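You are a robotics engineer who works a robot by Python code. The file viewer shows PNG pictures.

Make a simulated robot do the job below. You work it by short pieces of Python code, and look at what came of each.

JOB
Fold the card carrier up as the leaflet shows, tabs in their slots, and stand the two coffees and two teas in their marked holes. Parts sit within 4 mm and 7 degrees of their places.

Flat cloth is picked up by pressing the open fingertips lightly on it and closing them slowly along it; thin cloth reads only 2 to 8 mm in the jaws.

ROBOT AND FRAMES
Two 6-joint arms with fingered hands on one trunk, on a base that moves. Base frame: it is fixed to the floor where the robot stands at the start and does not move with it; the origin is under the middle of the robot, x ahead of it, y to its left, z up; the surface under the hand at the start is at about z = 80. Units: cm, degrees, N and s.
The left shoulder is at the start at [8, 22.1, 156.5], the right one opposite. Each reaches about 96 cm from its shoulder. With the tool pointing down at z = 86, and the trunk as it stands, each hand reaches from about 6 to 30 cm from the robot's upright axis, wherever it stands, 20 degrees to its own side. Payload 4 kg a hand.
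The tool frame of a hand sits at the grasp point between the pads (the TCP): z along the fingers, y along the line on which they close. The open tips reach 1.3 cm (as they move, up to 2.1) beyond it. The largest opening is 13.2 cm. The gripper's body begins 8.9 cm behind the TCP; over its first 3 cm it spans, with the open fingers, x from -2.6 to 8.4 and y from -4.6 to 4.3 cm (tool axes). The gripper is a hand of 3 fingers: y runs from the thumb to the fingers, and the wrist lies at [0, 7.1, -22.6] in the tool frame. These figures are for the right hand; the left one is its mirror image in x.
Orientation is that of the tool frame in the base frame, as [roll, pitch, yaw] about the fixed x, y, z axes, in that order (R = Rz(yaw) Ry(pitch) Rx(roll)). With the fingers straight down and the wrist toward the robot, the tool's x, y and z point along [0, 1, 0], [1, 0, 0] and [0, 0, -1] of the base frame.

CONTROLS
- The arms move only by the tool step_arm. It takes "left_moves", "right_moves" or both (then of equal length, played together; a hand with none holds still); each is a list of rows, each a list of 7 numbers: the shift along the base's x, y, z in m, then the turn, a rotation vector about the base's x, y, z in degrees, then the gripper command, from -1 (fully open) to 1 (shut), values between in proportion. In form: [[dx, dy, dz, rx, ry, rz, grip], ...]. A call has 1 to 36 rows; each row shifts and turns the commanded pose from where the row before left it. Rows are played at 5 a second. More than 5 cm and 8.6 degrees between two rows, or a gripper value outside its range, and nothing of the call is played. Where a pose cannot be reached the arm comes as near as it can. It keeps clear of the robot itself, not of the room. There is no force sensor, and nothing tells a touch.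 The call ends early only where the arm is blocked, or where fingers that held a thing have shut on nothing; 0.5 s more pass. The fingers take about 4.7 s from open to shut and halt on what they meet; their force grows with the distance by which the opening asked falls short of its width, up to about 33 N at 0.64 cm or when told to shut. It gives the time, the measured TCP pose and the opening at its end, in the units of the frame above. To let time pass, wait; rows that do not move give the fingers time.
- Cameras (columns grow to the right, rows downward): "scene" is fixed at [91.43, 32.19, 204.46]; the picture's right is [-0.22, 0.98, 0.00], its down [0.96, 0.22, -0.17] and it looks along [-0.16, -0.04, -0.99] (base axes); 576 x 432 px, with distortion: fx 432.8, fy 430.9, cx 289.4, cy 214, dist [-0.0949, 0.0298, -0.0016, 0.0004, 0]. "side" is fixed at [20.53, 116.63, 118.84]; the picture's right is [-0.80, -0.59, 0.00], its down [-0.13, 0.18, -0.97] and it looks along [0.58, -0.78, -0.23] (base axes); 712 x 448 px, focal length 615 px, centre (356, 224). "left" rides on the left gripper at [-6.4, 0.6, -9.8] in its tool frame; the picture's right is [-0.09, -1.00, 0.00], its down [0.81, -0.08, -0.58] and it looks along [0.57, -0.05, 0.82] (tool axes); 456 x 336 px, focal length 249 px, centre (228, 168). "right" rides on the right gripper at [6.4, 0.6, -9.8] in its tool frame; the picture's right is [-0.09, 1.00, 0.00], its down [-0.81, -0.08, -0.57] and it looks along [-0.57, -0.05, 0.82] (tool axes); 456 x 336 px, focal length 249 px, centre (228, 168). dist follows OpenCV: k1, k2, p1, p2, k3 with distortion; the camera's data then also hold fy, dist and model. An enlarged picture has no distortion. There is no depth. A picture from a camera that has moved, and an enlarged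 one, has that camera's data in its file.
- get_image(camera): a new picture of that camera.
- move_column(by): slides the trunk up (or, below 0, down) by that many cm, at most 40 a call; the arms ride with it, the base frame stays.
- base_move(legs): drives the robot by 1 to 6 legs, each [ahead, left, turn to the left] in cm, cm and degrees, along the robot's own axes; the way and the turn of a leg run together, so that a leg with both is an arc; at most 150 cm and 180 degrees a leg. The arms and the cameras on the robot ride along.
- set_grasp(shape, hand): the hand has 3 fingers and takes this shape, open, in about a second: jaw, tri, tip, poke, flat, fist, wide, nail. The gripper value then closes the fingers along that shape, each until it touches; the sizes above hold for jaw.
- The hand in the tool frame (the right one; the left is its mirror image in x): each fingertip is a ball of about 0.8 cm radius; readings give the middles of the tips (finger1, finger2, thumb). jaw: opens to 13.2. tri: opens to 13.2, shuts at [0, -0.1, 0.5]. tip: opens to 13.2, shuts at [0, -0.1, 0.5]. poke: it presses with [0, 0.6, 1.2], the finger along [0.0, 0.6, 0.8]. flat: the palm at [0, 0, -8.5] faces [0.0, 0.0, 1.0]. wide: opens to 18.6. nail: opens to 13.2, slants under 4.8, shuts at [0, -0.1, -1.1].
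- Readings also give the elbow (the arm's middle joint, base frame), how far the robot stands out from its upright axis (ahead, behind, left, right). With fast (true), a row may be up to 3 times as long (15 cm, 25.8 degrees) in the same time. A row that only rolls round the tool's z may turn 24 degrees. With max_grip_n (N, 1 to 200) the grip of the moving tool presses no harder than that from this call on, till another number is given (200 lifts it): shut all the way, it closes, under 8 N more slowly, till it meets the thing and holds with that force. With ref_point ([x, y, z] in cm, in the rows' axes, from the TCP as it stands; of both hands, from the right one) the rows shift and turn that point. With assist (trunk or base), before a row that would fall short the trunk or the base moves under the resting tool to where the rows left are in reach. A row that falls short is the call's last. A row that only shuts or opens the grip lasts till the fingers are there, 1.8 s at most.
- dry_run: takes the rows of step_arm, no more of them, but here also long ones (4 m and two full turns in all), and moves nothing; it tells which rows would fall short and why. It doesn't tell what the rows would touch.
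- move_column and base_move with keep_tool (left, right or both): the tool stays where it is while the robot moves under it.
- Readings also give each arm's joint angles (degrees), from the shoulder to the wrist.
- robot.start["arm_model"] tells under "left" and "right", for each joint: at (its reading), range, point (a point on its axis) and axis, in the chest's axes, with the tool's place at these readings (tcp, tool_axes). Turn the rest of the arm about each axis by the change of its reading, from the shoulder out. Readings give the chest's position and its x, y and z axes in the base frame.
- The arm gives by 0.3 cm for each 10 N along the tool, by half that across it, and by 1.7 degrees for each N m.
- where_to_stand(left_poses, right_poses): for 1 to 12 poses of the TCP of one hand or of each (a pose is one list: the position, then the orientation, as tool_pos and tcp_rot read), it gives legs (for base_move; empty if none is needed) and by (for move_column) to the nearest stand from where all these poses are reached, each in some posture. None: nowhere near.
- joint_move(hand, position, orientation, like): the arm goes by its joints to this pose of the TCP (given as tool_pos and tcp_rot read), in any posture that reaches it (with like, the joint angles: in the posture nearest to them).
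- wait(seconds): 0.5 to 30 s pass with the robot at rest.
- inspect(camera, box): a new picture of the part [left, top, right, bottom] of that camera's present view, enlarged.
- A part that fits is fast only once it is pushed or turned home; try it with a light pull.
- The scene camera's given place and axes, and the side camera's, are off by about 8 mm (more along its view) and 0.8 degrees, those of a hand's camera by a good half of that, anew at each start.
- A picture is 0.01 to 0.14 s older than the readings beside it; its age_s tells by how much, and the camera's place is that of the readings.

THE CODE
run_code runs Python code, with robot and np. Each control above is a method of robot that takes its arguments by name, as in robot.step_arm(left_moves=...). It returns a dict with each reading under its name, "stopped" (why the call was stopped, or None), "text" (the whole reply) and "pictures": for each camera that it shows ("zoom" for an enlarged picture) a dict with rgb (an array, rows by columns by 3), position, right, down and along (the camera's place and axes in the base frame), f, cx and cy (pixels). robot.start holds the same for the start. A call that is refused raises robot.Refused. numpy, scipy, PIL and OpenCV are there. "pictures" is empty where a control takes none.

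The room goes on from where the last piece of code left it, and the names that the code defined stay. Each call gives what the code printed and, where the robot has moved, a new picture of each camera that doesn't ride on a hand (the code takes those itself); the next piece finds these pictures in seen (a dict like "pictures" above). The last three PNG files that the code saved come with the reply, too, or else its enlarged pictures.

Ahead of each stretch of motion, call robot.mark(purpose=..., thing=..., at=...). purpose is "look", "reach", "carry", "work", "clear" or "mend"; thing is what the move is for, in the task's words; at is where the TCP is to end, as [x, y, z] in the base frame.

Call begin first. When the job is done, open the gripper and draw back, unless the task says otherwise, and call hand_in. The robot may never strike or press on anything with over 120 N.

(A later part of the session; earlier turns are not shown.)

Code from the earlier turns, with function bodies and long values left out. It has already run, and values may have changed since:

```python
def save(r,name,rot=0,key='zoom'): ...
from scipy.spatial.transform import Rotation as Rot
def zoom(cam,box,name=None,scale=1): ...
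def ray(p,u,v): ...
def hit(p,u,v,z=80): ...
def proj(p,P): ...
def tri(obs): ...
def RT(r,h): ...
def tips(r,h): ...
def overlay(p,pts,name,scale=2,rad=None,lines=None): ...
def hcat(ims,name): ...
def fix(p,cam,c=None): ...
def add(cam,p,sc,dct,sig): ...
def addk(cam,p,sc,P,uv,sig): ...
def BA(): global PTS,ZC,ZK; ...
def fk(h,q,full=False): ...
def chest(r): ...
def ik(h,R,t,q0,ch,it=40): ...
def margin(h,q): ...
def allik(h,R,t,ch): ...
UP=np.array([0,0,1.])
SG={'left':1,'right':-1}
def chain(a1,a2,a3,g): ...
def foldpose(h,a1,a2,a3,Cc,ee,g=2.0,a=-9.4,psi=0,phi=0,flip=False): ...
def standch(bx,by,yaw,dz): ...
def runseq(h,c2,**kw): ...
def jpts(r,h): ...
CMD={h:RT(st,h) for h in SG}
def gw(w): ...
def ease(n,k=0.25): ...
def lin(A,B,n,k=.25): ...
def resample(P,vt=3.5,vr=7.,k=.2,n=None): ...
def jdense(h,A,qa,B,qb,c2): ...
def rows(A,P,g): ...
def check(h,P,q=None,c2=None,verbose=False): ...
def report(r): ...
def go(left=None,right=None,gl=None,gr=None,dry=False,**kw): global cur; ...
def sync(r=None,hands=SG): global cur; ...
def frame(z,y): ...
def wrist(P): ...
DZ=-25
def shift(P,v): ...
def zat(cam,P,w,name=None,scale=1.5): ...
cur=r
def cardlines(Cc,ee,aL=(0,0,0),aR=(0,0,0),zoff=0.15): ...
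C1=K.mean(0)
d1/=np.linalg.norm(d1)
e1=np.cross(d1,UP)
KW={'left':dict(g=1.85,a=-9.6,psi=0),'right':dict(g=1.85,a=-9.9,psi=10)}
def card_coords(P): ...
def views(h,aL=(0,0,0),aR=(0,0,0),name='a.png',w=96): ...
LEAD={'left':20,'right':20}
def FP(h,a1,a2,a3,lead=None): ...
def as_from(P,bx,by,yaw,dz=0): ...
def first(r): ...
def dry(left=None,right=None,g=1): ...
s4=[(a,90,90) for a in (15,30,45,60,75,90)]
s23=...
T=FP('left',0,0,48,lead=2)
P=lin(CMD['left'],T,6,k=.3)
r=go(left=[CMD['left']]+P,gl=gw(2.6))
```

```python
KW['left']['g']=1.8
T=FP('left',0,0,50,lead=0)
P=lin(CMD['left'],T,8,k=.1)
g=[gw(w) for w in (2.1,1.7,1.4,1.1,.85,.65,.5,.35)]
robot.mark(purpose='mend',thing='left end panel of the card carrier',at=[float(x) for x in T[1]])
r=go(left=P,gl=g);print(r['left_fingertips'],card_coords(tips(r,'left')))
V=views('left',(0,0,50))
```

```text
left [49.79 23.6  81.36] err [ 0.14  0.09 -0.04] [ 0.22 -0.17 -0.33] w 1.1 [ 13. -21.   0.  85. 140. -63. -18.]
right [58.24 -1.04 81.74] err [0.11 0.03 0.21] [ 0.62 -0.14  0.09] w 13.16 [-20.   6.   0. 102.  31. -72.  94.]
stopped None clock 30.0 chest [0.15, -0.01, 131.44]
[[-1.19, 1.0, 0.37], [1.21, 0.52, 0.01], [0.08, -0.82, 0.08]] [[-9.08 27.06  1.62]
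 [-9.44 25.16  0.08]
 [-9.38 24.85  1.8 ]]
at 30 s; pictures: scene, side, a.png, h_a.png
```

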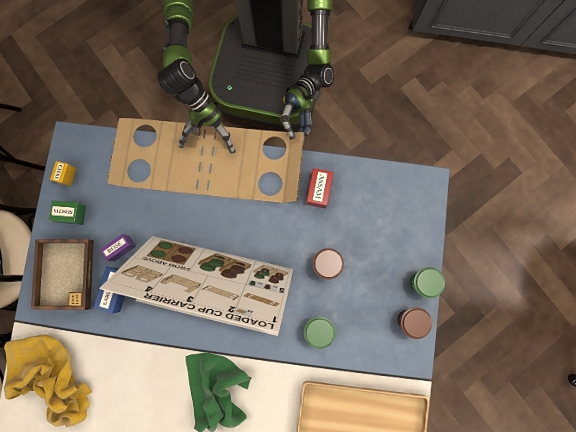

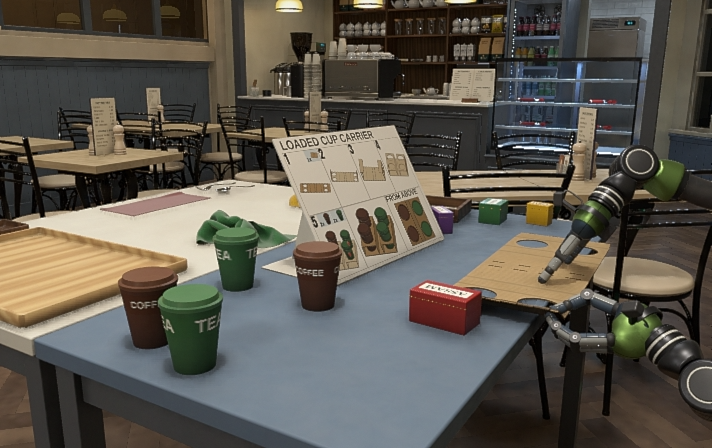

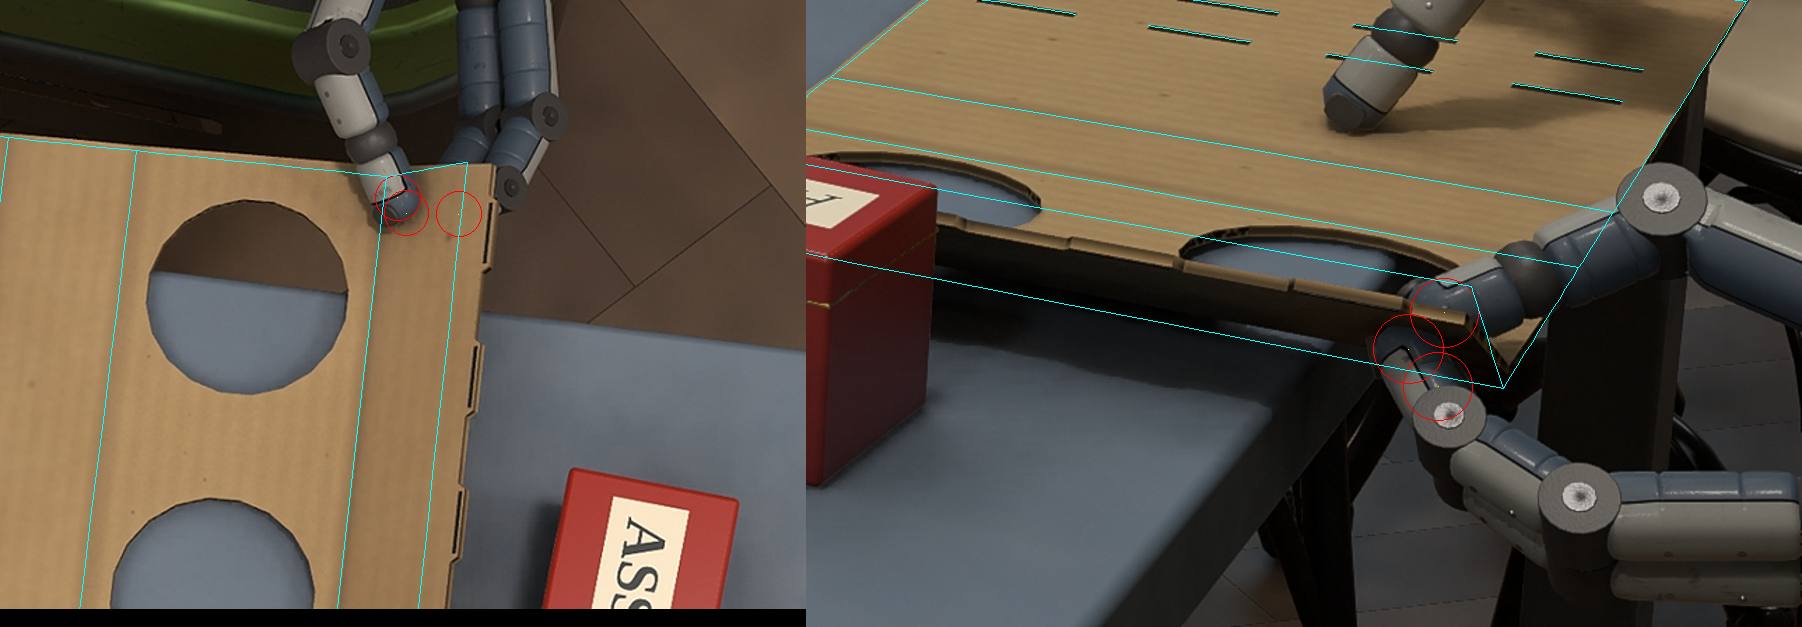

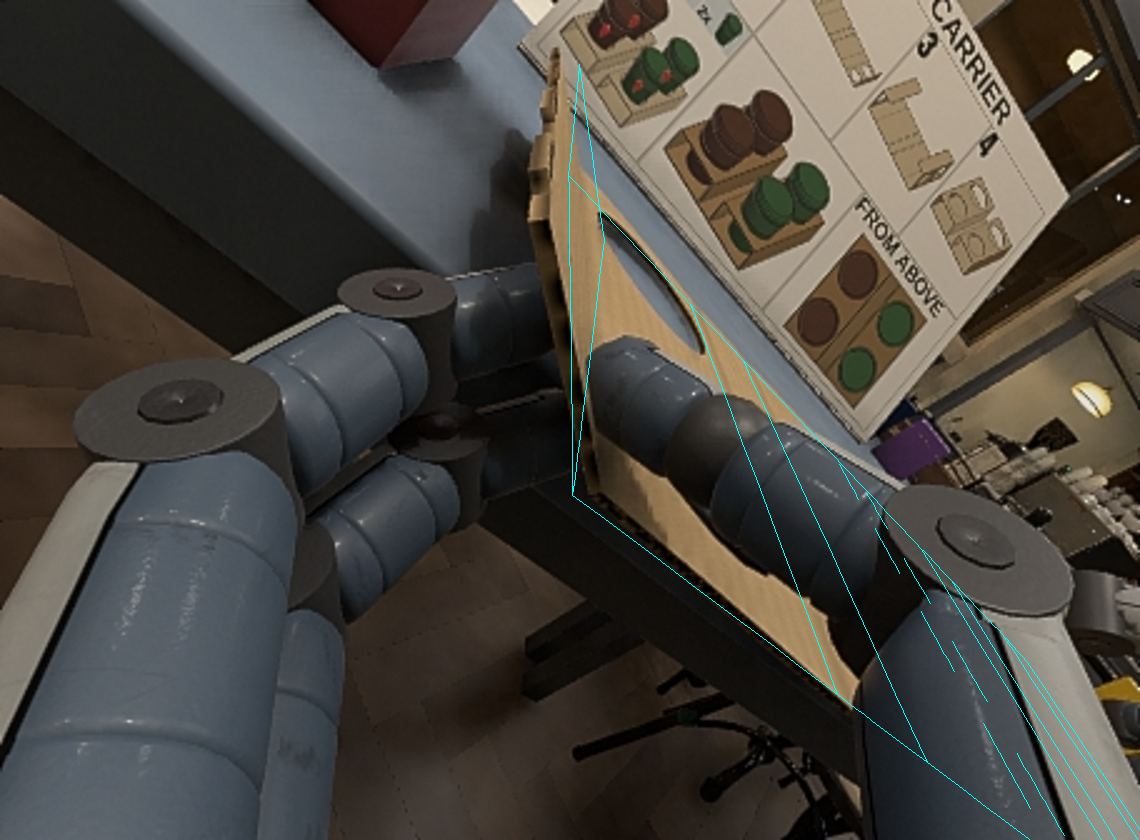

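```python
def fitpt(V,o):
    X,res=tri([(V[k],u,v) for k,(u,v) in o.items()]);return card_coords(X)[0],res
print(fitpt(V,{'left':(538/2.5,222/2.5),'side':(661/1.4,320/1.4),'scene':(493/1.4,165/1.4)}))
print(fitpt(V,{'left':(590/2.5,488/2.5),'side':(702/1.4,368/1.4)}),card_coords(RT(cur,'left')[1]))
robot.mark(purpose='work',thing='card carrier',at=[float(x) for x in CMD['left'][1]])
r=robot.base_move(legs=[[-10,0,0]],keep_tool='both');cur=r;report(r);print(r['text'])
V=views('left',(0,3,33))
```

```text
(array([-10.51,  28.08,   2.99]), array([0.02, 0.03, 0.02]))
(array([-10.83,  24.26,   0.45]), array([0.06, 0.06])) [[-9.45 25.53  1.34]]
left [49.65 23.6  81.38] err [-0.    0.09 -0.02] [ 0.22 -0.17 -0.13] w 1.06 [  8.  -7.   0.  74. 142. -58. -19.]
right [58.03 -1.11 81.78] err [-0.1  -0.04  0.25] [0.6  0.06 0.29] w 13.18 [-16.  21.   0.  82.  34. -70.  88.]
stopped None clock 32.9 chest [-9.89, 0.14, 131.44]
clock: 32.9
left_tool_pos: [49.65, 23.6, 81.38]
left_tcp_rot: [-89.7, 50.2, -83.3]
left_gripper_width: 1.06
left_shape: jaw
left_fingertips: [[-1.19, 1.0, 0.37], [1.21, 0.52, 0.01], [0.08, -0.82, 0.08]]
left_joint angles: [8.5, -7.4, 0.0, 74.3, 142.2, -58.4, -19.3]
left_elbow: [-3.34, 21.92, 94.04]
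right_tool_pos: [58.03, -1.11, 81.78]
right_tcp_rot: [177.3, -30.0, 5.4]
right_gripper_width: 13.18
right_shape: jaw
right_fingertips: [[1.16, 7.4, 0.57], [-1.23, 7.42, 0.53], [0.03, -7.48, 0.41]]
right_joint angles: [-15.8, 20.9, 0.0, 81.8, 33.8, -70.2, 87.8]
right_elbow: [14.11, -17.53, 97.97]
trunk travel left (down, up): [-56.7, 27.3]
robot x, y, heading: [-9.88, 0.04, 0.1]
stands out: [71.0, 29.0, 32.7, 30.9]
chest position: [-9.89, 0.14, 131.44]
chest axes: [[1.0, 0.0001, -0.0008], [-0.0001, 1.0, -0.0005], [0.0008, 0.0005, 1.0]]
at 33 s; pictures: scene, side, a.png, h_a.png
```

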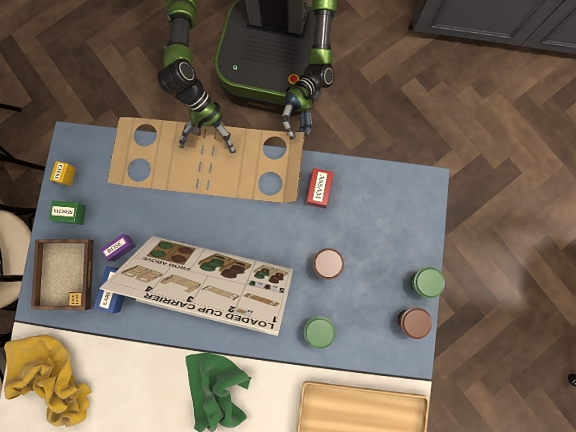

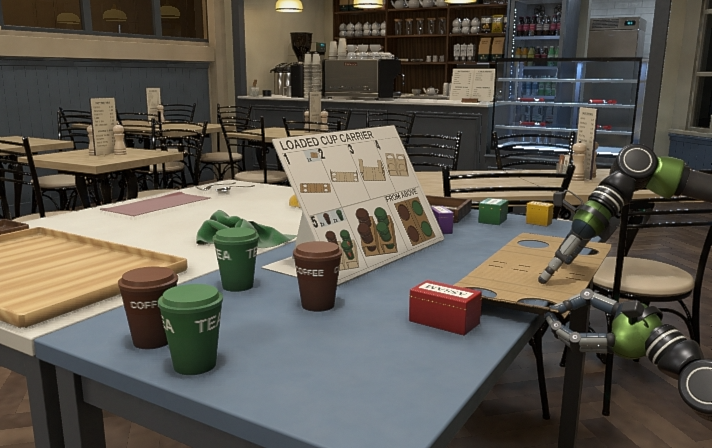

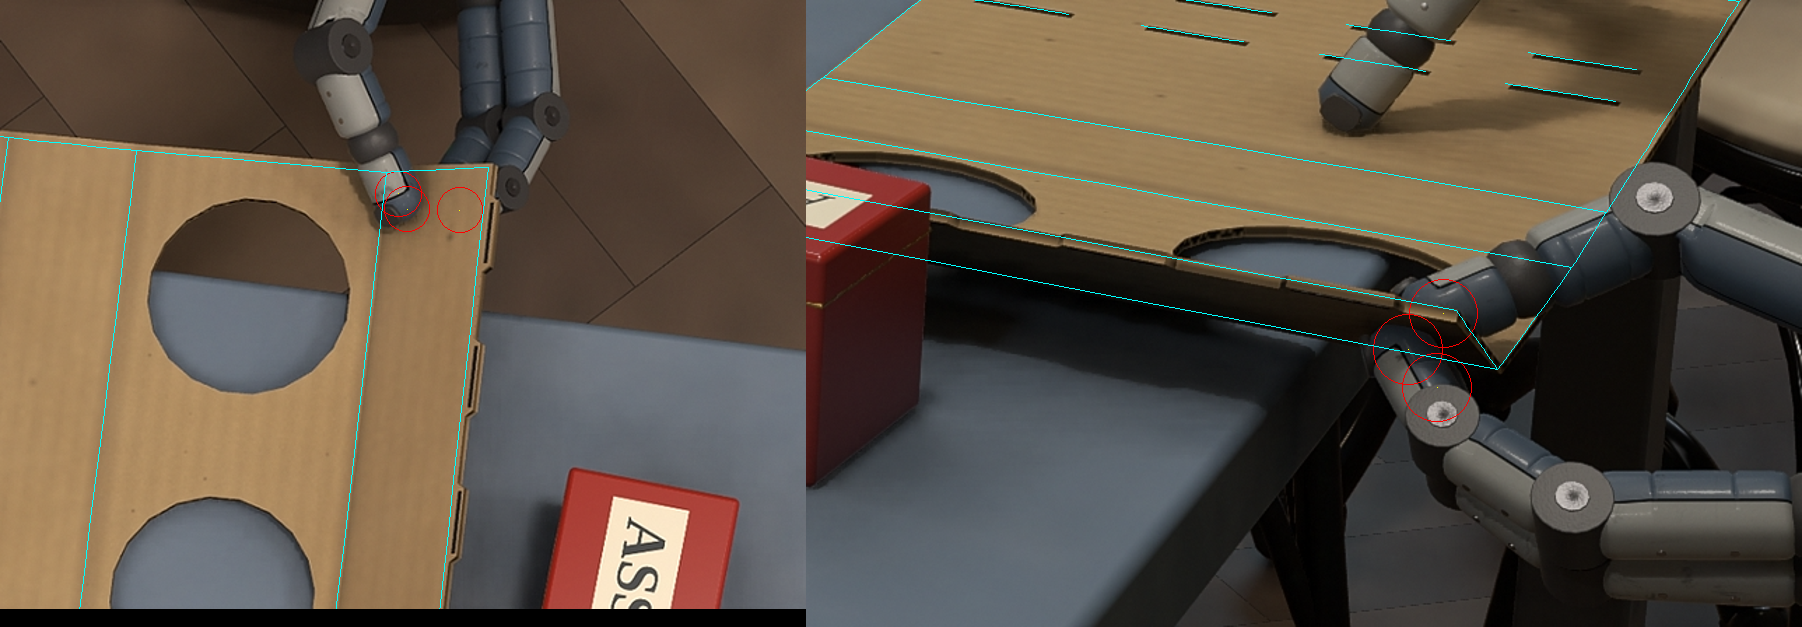

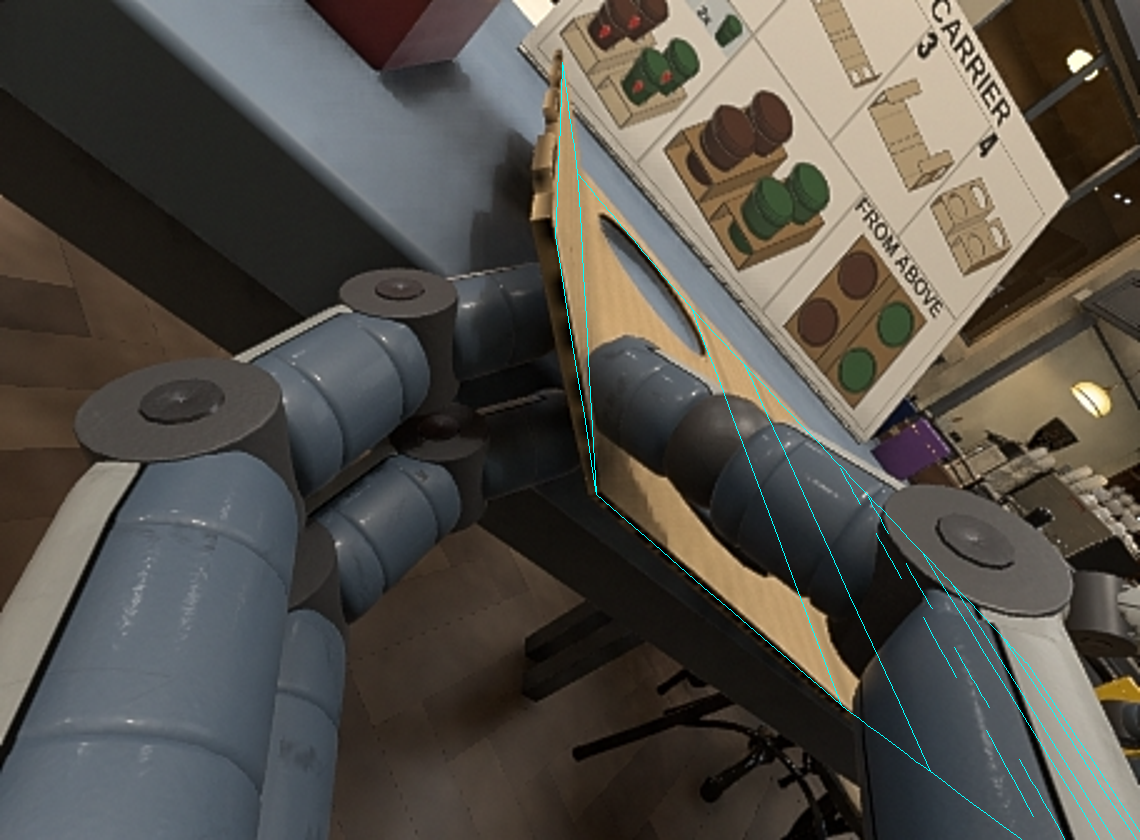

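```python
LEAD['left']=18;KW['left']['g']=1.55
C1=C1-e1*0.1
KW['left']['a']=-9.5
KW['right']=dict(g=1.8,a=-9.75,psi=0);LEAD['right']=3
def spheres(h,P,w):
    m=1 if h=='right' else -1;y=w/2+.85
    S=[(x,y,.5,.9) for x in (1.2,-1.2)]+[(0,-y,.4,.95)]
    S+=[(x,2.5+w*.35,-1.2,1.1) for x in (1.2,-1.2)]+[(x,4+w*.16,-4.2,1.3) for x in (1.2,-1.2)]+[(0,-4-w*.16,-4.2,1.4),(0,-2.2-w*.35,-1.4,1)]
    S+=[(0,0,-12.5,4.6),(7.2*m,.6,-10.8,2),(0,3,-17.5,4.5),(0,7.1,-22.6,6)]
    S=np.array(S);return S[:,:3]@P[0].T+P[1],S[:,3]
def clr_card(h,P,w):
    c,rad=spheres(h,P,w);c=card_coords(c)
    return (np.hypot(np.maximum(0,-10.8-c[:,0]),np.maximum(0,c[:,2]-.2))-rad).min()
G=FP('right',0,0,0);pre=shift(G,-e1*4.5)
c0=chest(cur);qR=[q for q in allik('right',*pre,c0) if q[5]<0][0];print(qR,check('right',[G],qR)[1])
A=shift(CMD['right'],[0,0,.3])
D=jdense('right',A,cur['right_joint angles'],pre,qR,c0)
def bez(pts,s):
    pts=np.array(pts,float)
    while len(pts)>1: pts=pts[:-1]*(1-s)+pts[1:]*s
    return pts[0]
ctrl=[A[1],A[1]+UP*8-e1*1,pre[1]+d1*12+UP*7-e1*3,pre[1]-e1*3,pre[1]]
D2=[(p[0],bez(ctrl,s)) for p,s in zip(D,np.linspace(0,1,len(D)))]
PR=resample(D2,vt=3,vr=8);n=len(PR);ws=np.maximum(2.6,13.2-np.arange(n)*0.56)
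print(n,check('right',PR)[0],np.array([clr_card('right',p,w) for p,w in zip(PR,ws)]))
print(dry(None,PR+[G]))
```

```text
[ 16.42   1.57   0.    56.88 159.92 -75.19  18.37] [[ 13.62   9.31   0.    47.   162.18 -76.45  15.35]]
20 4.056881079699679 [0.42 1.01 1.62 1.95 1.86 1.48 0.94 1.08 0.79 1.09 1.79 2.39 2.78 2.97 2.99 2.86 2.6  2.35 2.15 2.05]
['every row is in reach']
at 33 s; pictures: scene, side
```

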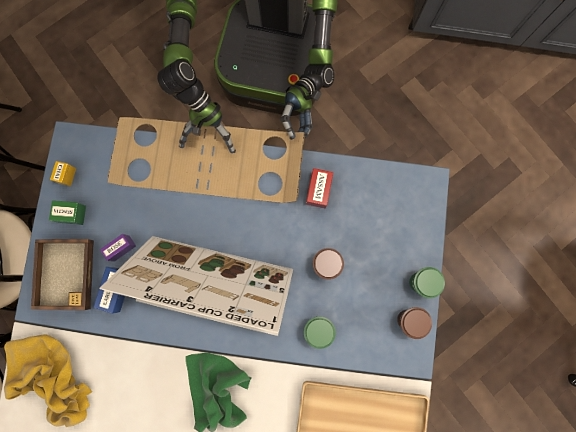

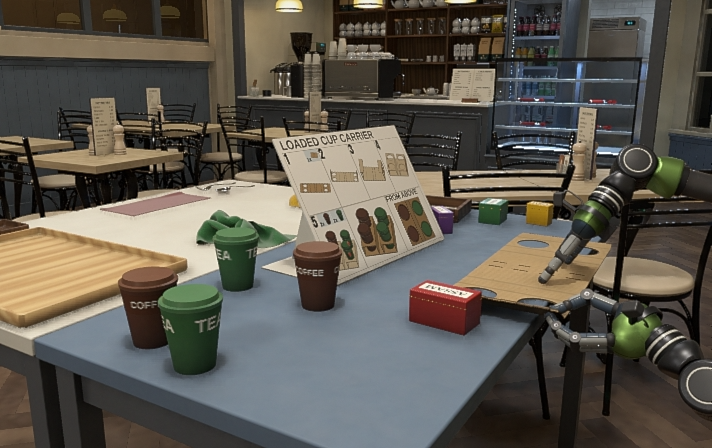

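```python
pre=shift(G,-e1*3.3)
ctrl=[A[1],A[1]+UP*11-e1*1,pre[1]+d1*12+UP*9-e1*5,pre[1]-e1*4.5,pre[1]]
D2=[(p[0],bez(ctrl,s)) for p,s in zip(D,np.linspace(0,1,len(D)))]
PR=resample(D2,vt=3,vr=7.6);n=len(PR);ws=np.maximum(2.6,13.2-np.arange(n)*0.56)
print(n,check('right',PR)[0],np.array([clr_card('right',p,w) for p,w in zip(PR,ws)]))
robot.mark(purpose='reach',thing='right end panel of the card carrier',at=[float(x) for x in G[1]])
r=go(right=PR,gr=[-1]+[gw(2.4)]*(n-1));print(r['right_fingertips'],card_coords(tips(r,'right')))
V=views('right',(0,3,33))
```

```text
21 3.423777340796846 [0.54 1.42 2.46 3.28 3.58 3.44 2.96 2.59 2.58 2.15 2.11 2.34 2.64 2.8  2.76 2.55 2.18 1.72 1.31 1.01 0.85]
left [49.67 23.55 81.36] err [ 0.02  0.04 -0.04] [ 0.21 -0.04 -0.27] w 0.88 [  8.  -7.   0.  74. 142. -58. -19.]
right [ 52.03 -28.21  80.17] err [-0.02 -0.09  0.15] [ 0.37 -0.56  0.03] w 2.42 [ 16.   3.   0.  55. 161. -76.  18.]
stopped None clock 37.8 chest [-9.79, 0.05, 131.4]
[[1.19, 1.99, 0.44], [-1.18, 2.0, 0.53], [0.01, -2.08, 0.48]] [[-12.62 -27.47  -1.78]
 [-12.53 -25.11  -1.9 ]
 [-12.62 -26.1    2.23]]
at 38 s; pictures: scene, side, a.png, h_a.png
```

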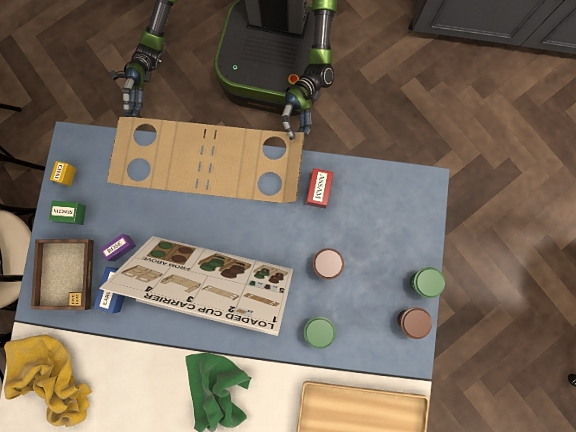

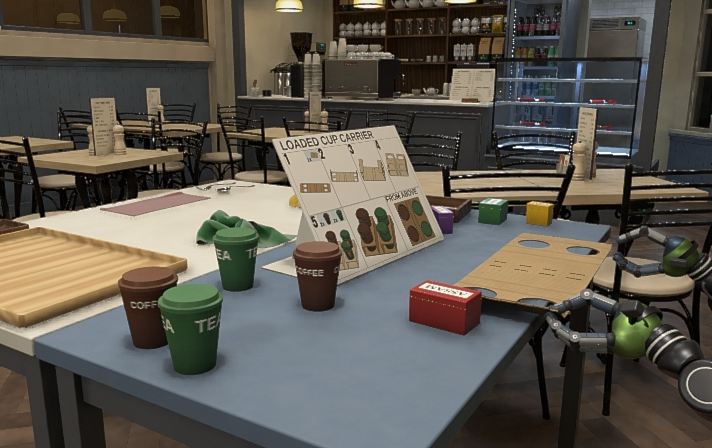

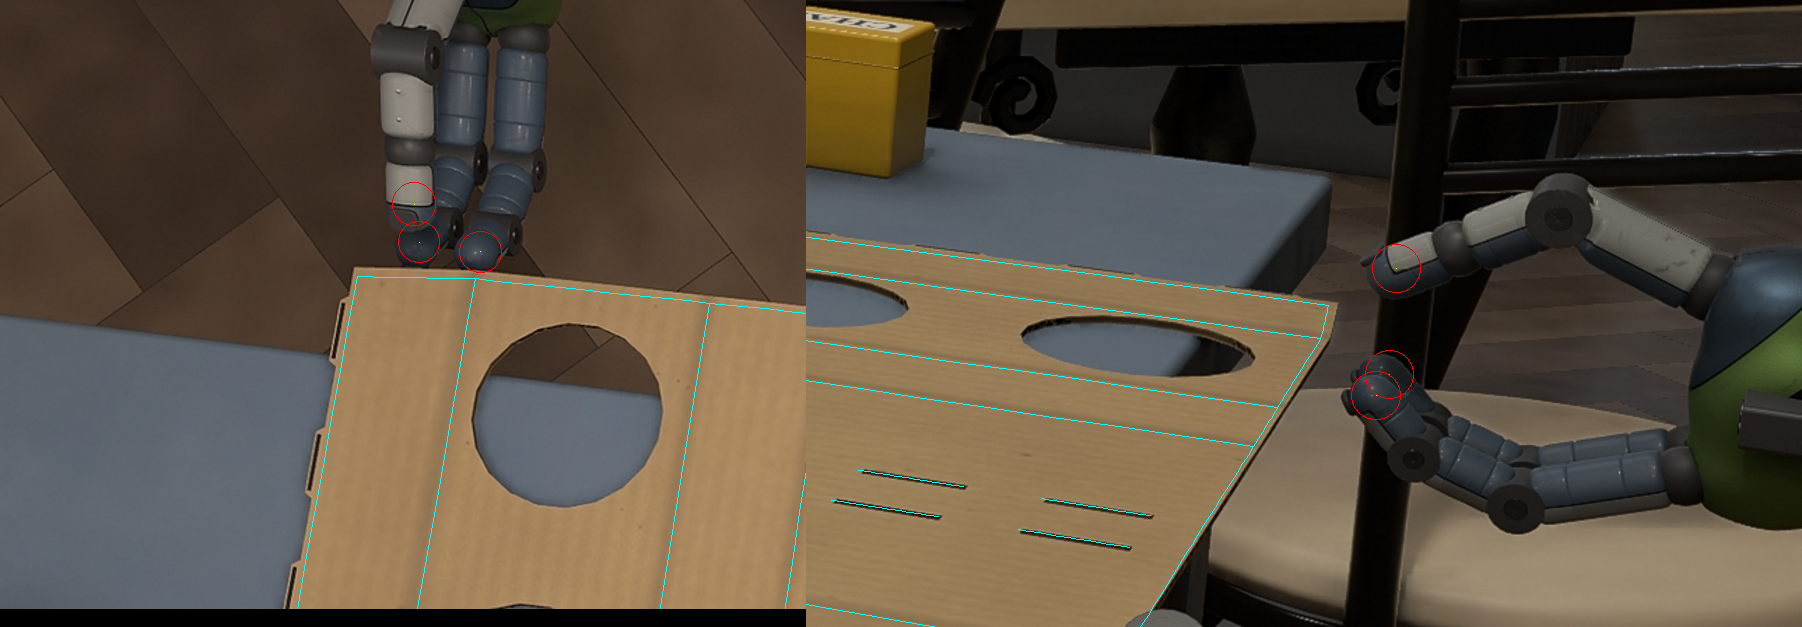

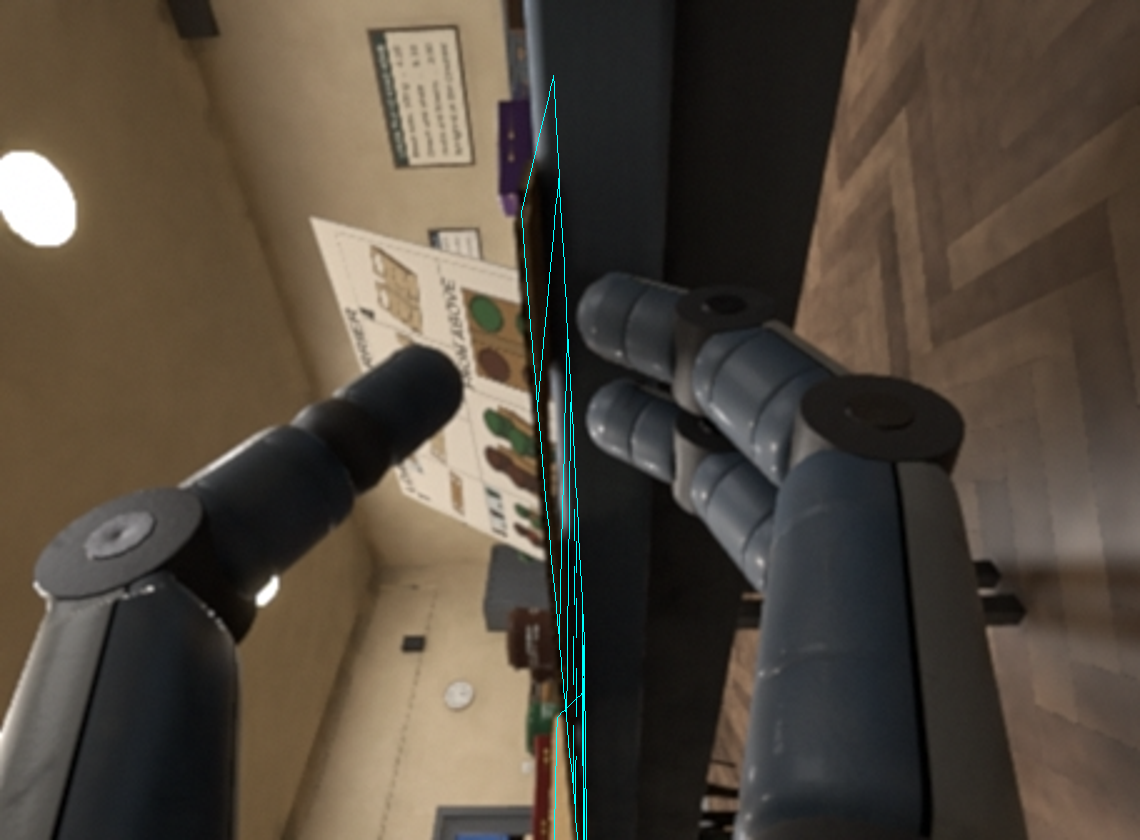

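```python
def setyaw(y):
    global e1,d1
    e1=np.array([np.cos(np.radians(y)),np.sin(np.radians(y)),0]);d1=np.cross(UP,e1)
C1=C1-e1*0.13;setyaw(6.33)
T=shift(CMD['right'],e1*3.2+d1*0.3-UP*0.08)
P=lin(CMD['right'],T,5,k=.3)+[T]*2
robot.mark(purpose='reach',thing='right end panel of the card carrier',at=[float(x) for x in T[1]])
r=go(right=P,gr=[gw(w) for w in (2.4,2.1,1.8,1.5,1.2,.75,0)],max_grip_n=25);print(r['right_fingertips'],r['left_fingertips'],card_coords(tips(r,'right')),card_coords(RT(r,'right')[1]))
print([l for l in r['text'].split('\n') if 'reach' in l or 'block' in l or 'grip' in l])
V=views('right',(0,3,33))
```

```text
left [49.67 23.55 81.36] err [ 0.02  0.04 -0.04] [ 0.32 -0.16 -0.13] w 0.87 [  8.  -7.   0.  74. 142. -58. -19.]
right [ 55.17 -27.45  80.22] err [-0.03  0.02  0.28] [ 0.36 -0.46  0.03] w 0.35 [ 14.   8.   0.  48. 163. -77.  16.]
stopped None clock 40.4 chest [-9.77, 0.05, 131.4]
[[1.15, 0.82, 0.34], [-1.22, 0.67, 0.49], [0.0, -0.72, 0.17]] [[-1.19, 1.0, 0.37], [1.2, 0.4, 0.1], [0.03, -0.86, 0.19]] [[ -9.27 -27.03  -0.56]
 [ -9.13 -24.65  -0.52]
 [ -9.46 -25.81   0.92]] [[ -9.62 -25.84   0.2 ]]
['left_gripper_width: 0.87', 'right_gripper_width: 0.35']
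at 40 s; pictures: scene, side, a.png, h_a.png
```

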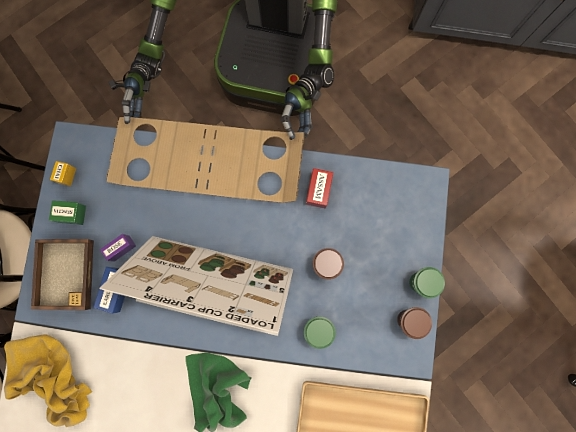

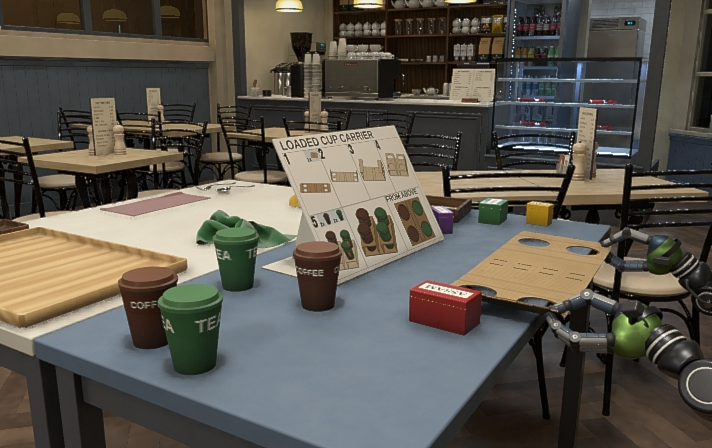

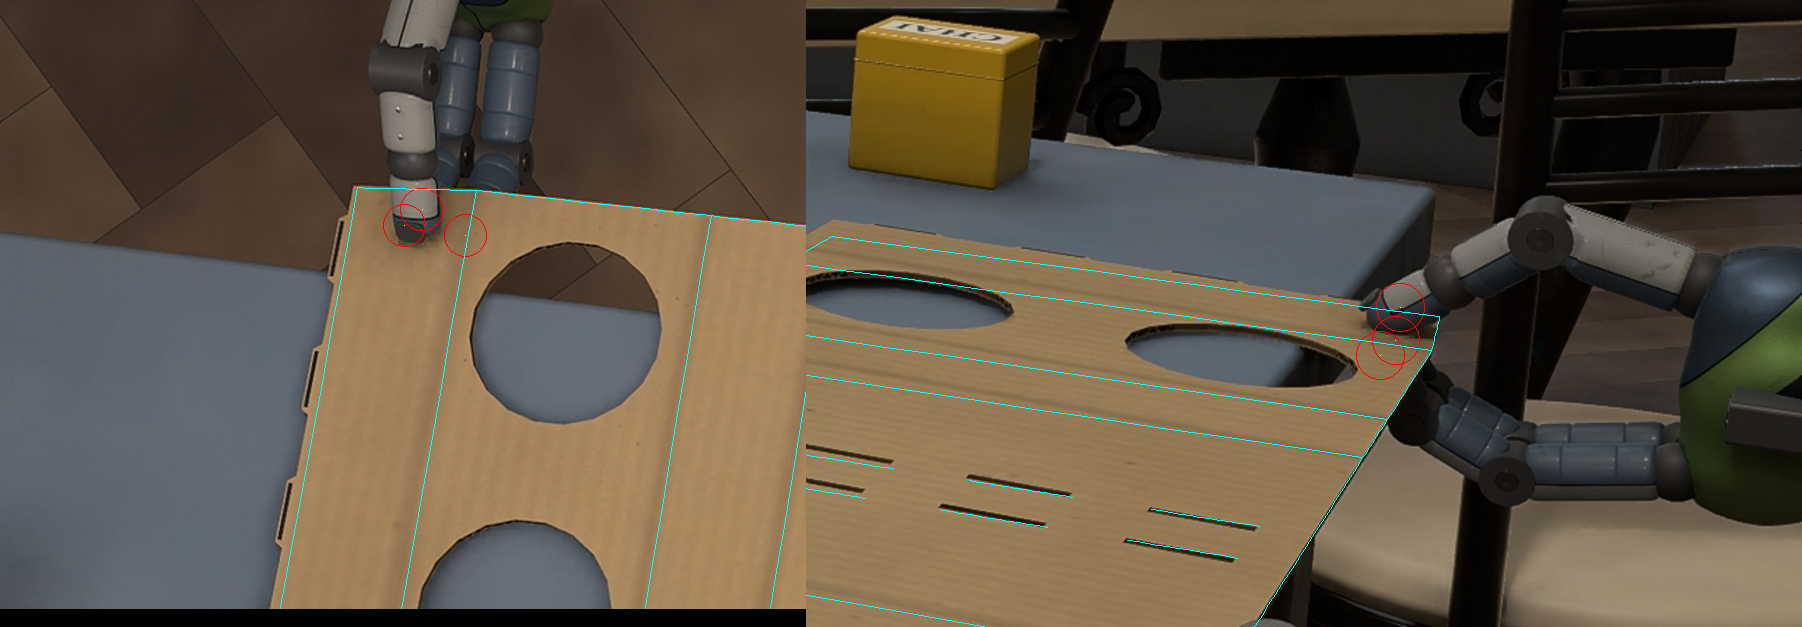

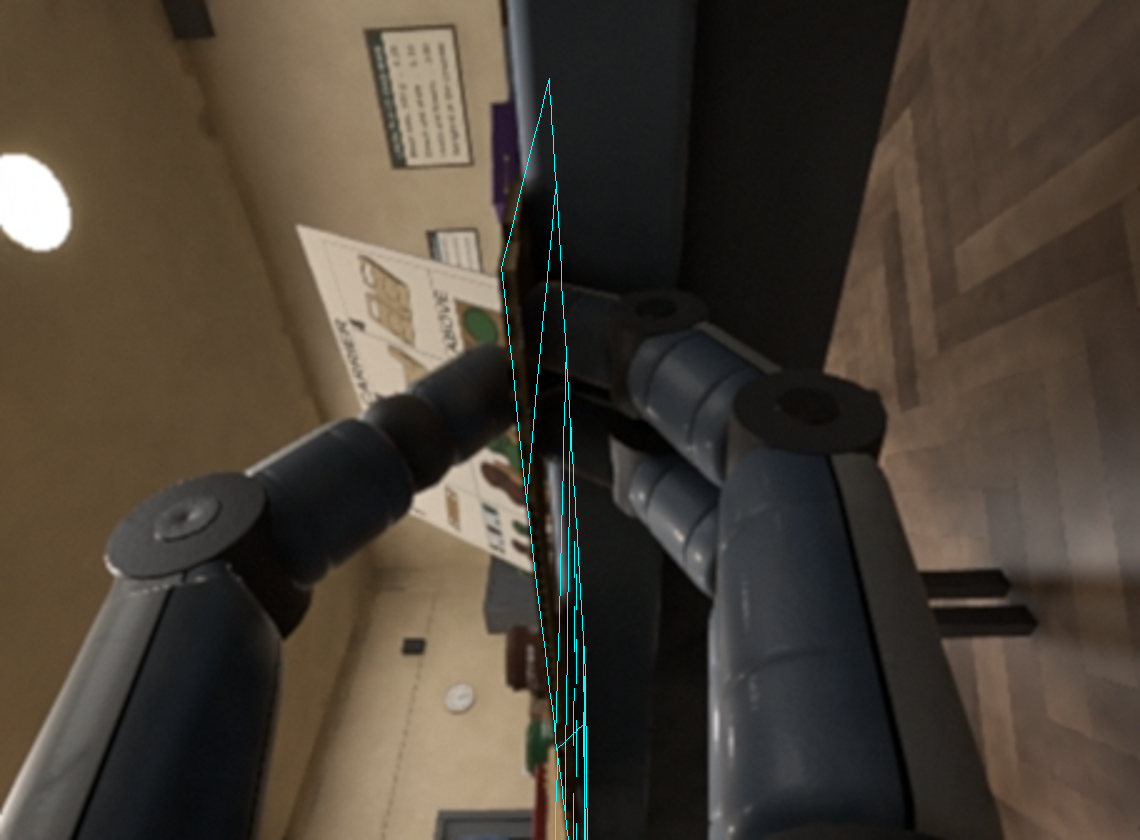

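```python
def warn(r): print([l for l in r['text'].split('\n') if any(k in l for k in ('reach','block','short','nothing'))])
for h in SG: KW[h]['a']=card_coords(CMD[h][1])[0,0]
KW['right']['g']=1.62;print(KW)
n=15;S=ease(n,.25)
PL=[FP('left',0,0,34+56*s,lead=16.5+1.5*s) for s in S];PR=[FP('right',0,0,90*s,lead=3+4*s) for s in S]
off=CMD['left'][1]-FP('left',0,0,34)[1];print(off)
PL=[shift(p,off*max(0,1-2*s)) for p,s in zip(PL,S)]
LEAD['right']=7
t=dry(PL,PR);print(t)
if 'every' in t[0]:
    robot.mark(purpose='work',thing='end panels of the card carrier',at=[float(x) for x in PL[-1][1]])
    r=go(PL,PR,gl=1,gr=1,max_grip_n=25);warn(r);print(r['left_fingertips'],r['right_fingertips'])
def views2(aL,aR,w=200,ws=260):
    L=cardlines(C1,e1,aL,aR,0)
    V={'scene':fix(zat('scene',C1-e1*2+UP*2,w),'scene'),'side':fix(zat('side',C1+d1*5+UP*3,ws),'side')}
    for h in SG: V[h]=fix(robot.get_image(camera=h)['pictures'][h],h)
    overlay(V['scene'],None,'a.png',2.5,.8,L);overlay(V['side'],None,'b.png',2,.8,L)
    hcat([overlay(V[h],None,None,2,.8,L) for h in SG],'c.png');return V
V=views2((0,0,90),(0,0,90))
```

```text
{'left': {'g': 1.55, 'a': np.float64(-9.488691901750249), 'psi': 0}, 'right': {'g': 1.62, 'a': np.float64(-9.598064960734993), 'psi': 0}}
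[ 0.02 -0.17  0.51]
['every row is in reach']
left [49.86 22.41 81.68] err [0.08 0.01 0.11] [-0.42  0.14  0.1 ] w 0.84 [  9. -12.   0.  91.  85. -40. -17.]
right [ 55.02 -25.89  81.74] err [-0.01  0.02  0.1 ] [0.6  0.   0.47] w 0.34 [ 21.   3.   0.  74.  91. -67. -18.]
stopped None clock 44.9 chest [-9.79, 0.11, 131.47]
[]
[[-1.23, 0.95, 0.4], [1.2, 0.4, 0.1], [0.03, -0.86, 0.19]] [[1.22, 0.86, 0.39], [-1.17, 0.48, 0.44], [0.0, -0.72, 0.17]]
at 45 s; pictures: scene, side, a.png, b.png, c.png
```

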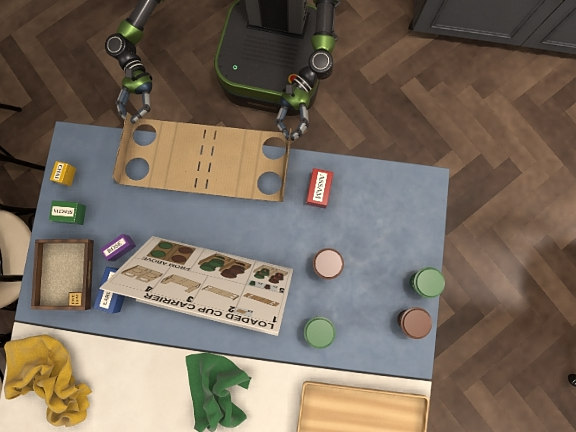

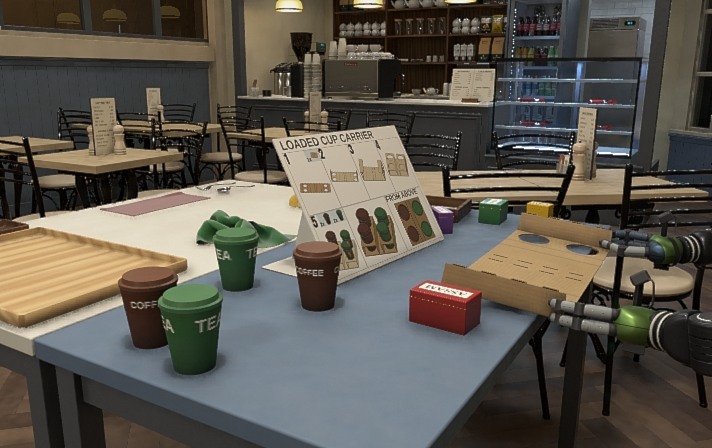

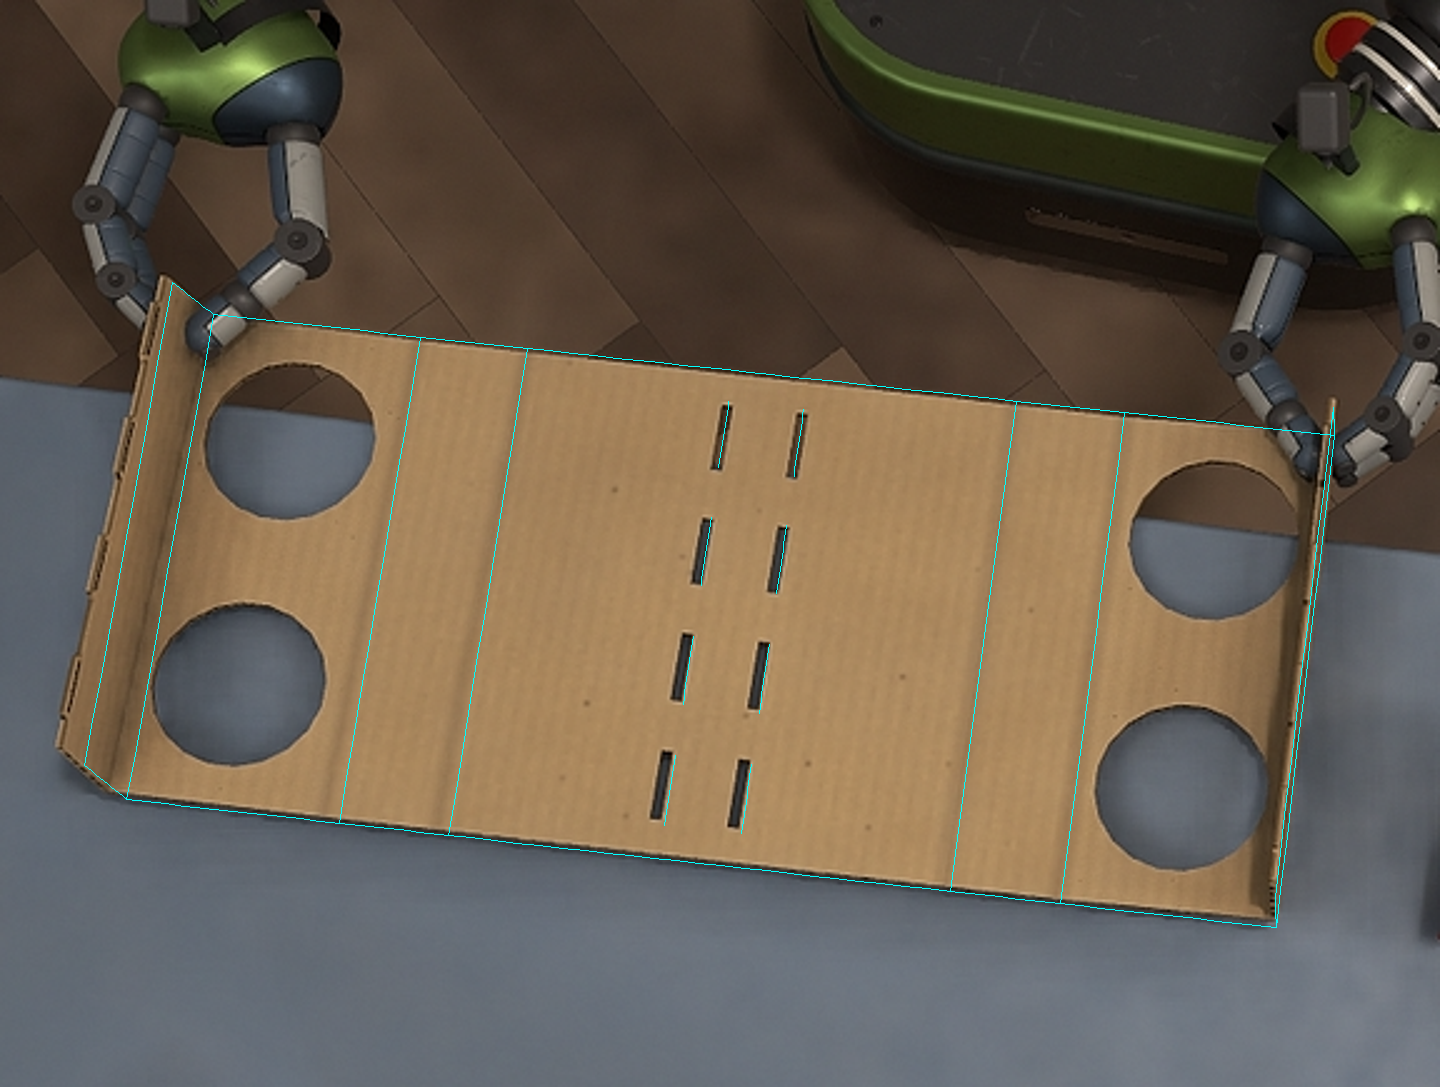

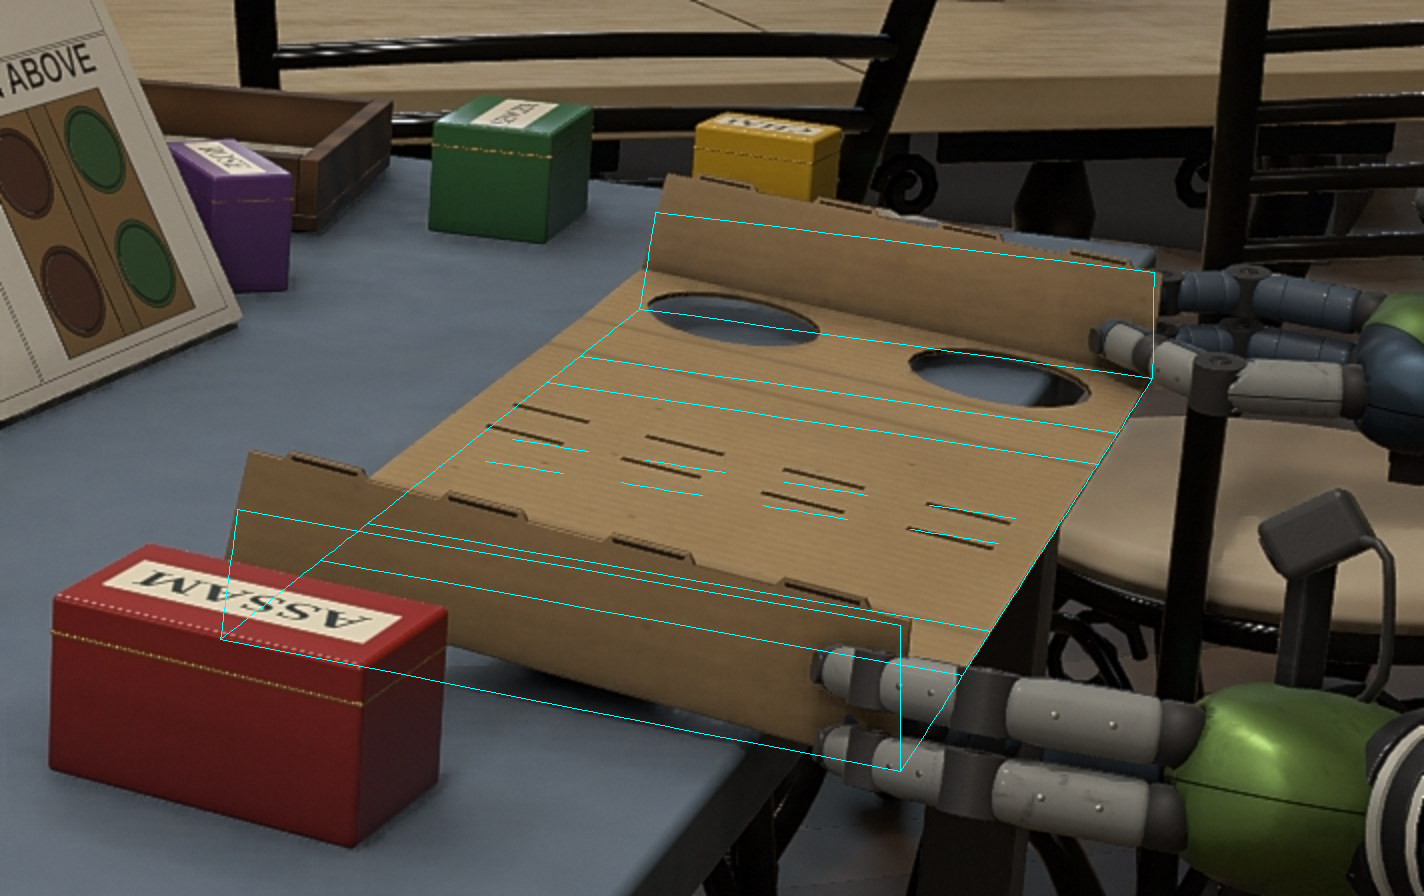

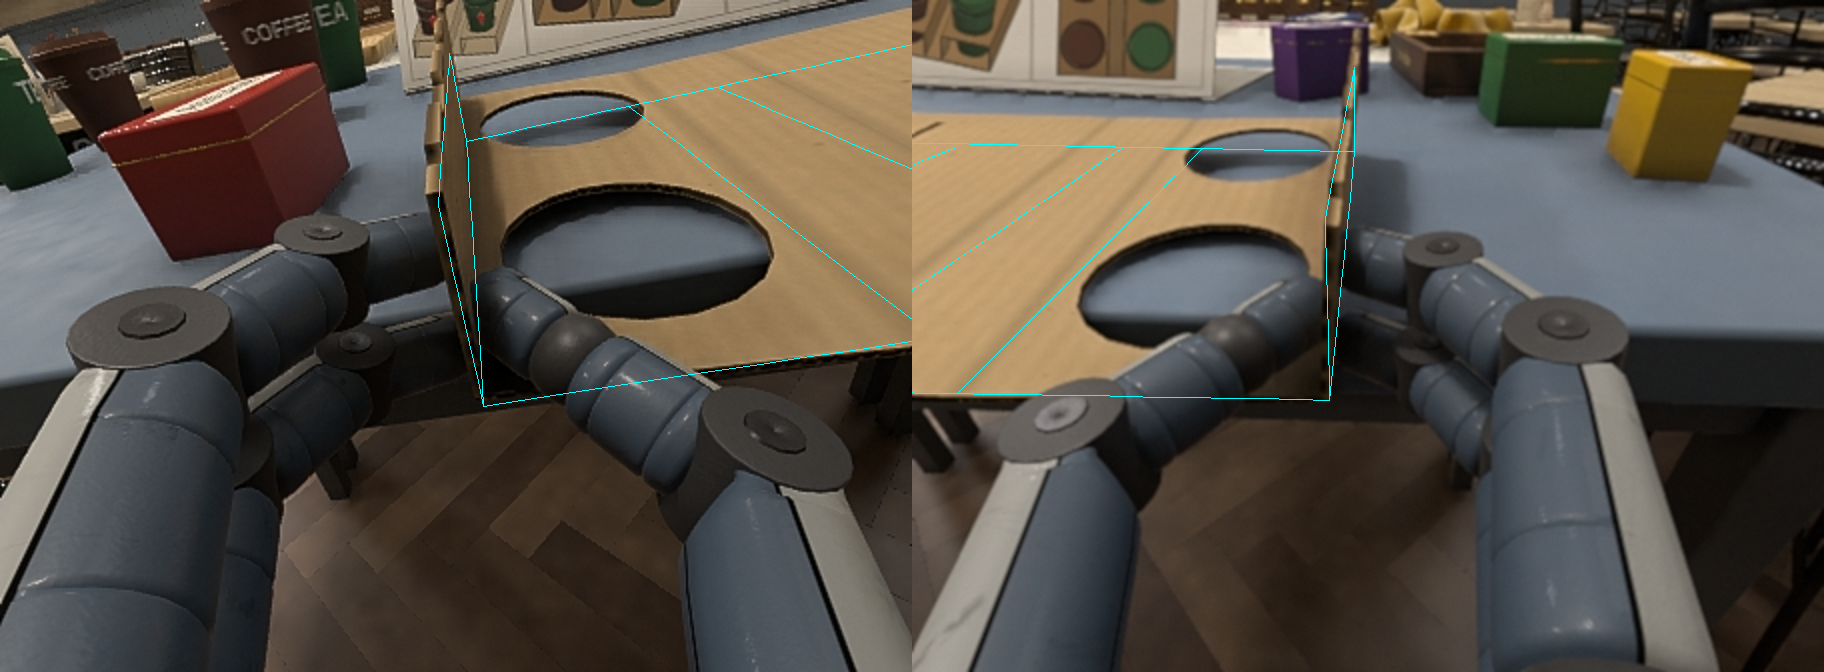

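```python
n=17;S=ease(n,.25);Cold=C1.copy();PL=[];PR=[]
def sm(x): x=np.clip(x,0,1);return x*x*(3-2*x)
for s in S:
    C1=Cold+e1*4.5*sm((s-.2)/.8)
    PL.append(FP('left',0,90*s,90,lead=18+s));PR.append(FP('right',0,90*s,90,lead=7+2*s))
LEAD={'left':19,'right':9}
t=dry(PL,PR);print(t)
if 'every' in t[0]:
    robot.mark(purpose='work',thing='holed panels of the card carrier',at=[float(x) for x in PL[-1][1]])
    r=go(PL,PR,gl=1,gr=1);warn(r);print(r['left_fingertips'],r['right_fingertips'])
V=views2((0,90,90),(0,90,90),170)
```

```text
['every row is in reach']
left [55.39 12.4  88.95] err [-0.03  0.03 -0.11] [-0.03  0.28  0.37] w 0.81 [-23.  -0.   0. 100. -39. -63.  27.]
right [ 58.3  -14.74  89.28] err [-0.02  0.08  0.22] [ 0.02  0.7  -0.24] w 0.38 [ -9.   0.   0. 100. -10. -52.   2.]
stopped None clock 48.8 chest [-9.75, 0.12, 131.46]
[]
[[-1.19, 1.06, 0.37], [1.24, 0.54, 0.16], [0.01, -0.73, 0.12]] [[1.26, 0.85, 0.43], [-1.18, 0.56, 0.39], [0.0, -0.72, 0.17]]
at 49 s; pictures: scene, side, a.png, b.png, c.png
```

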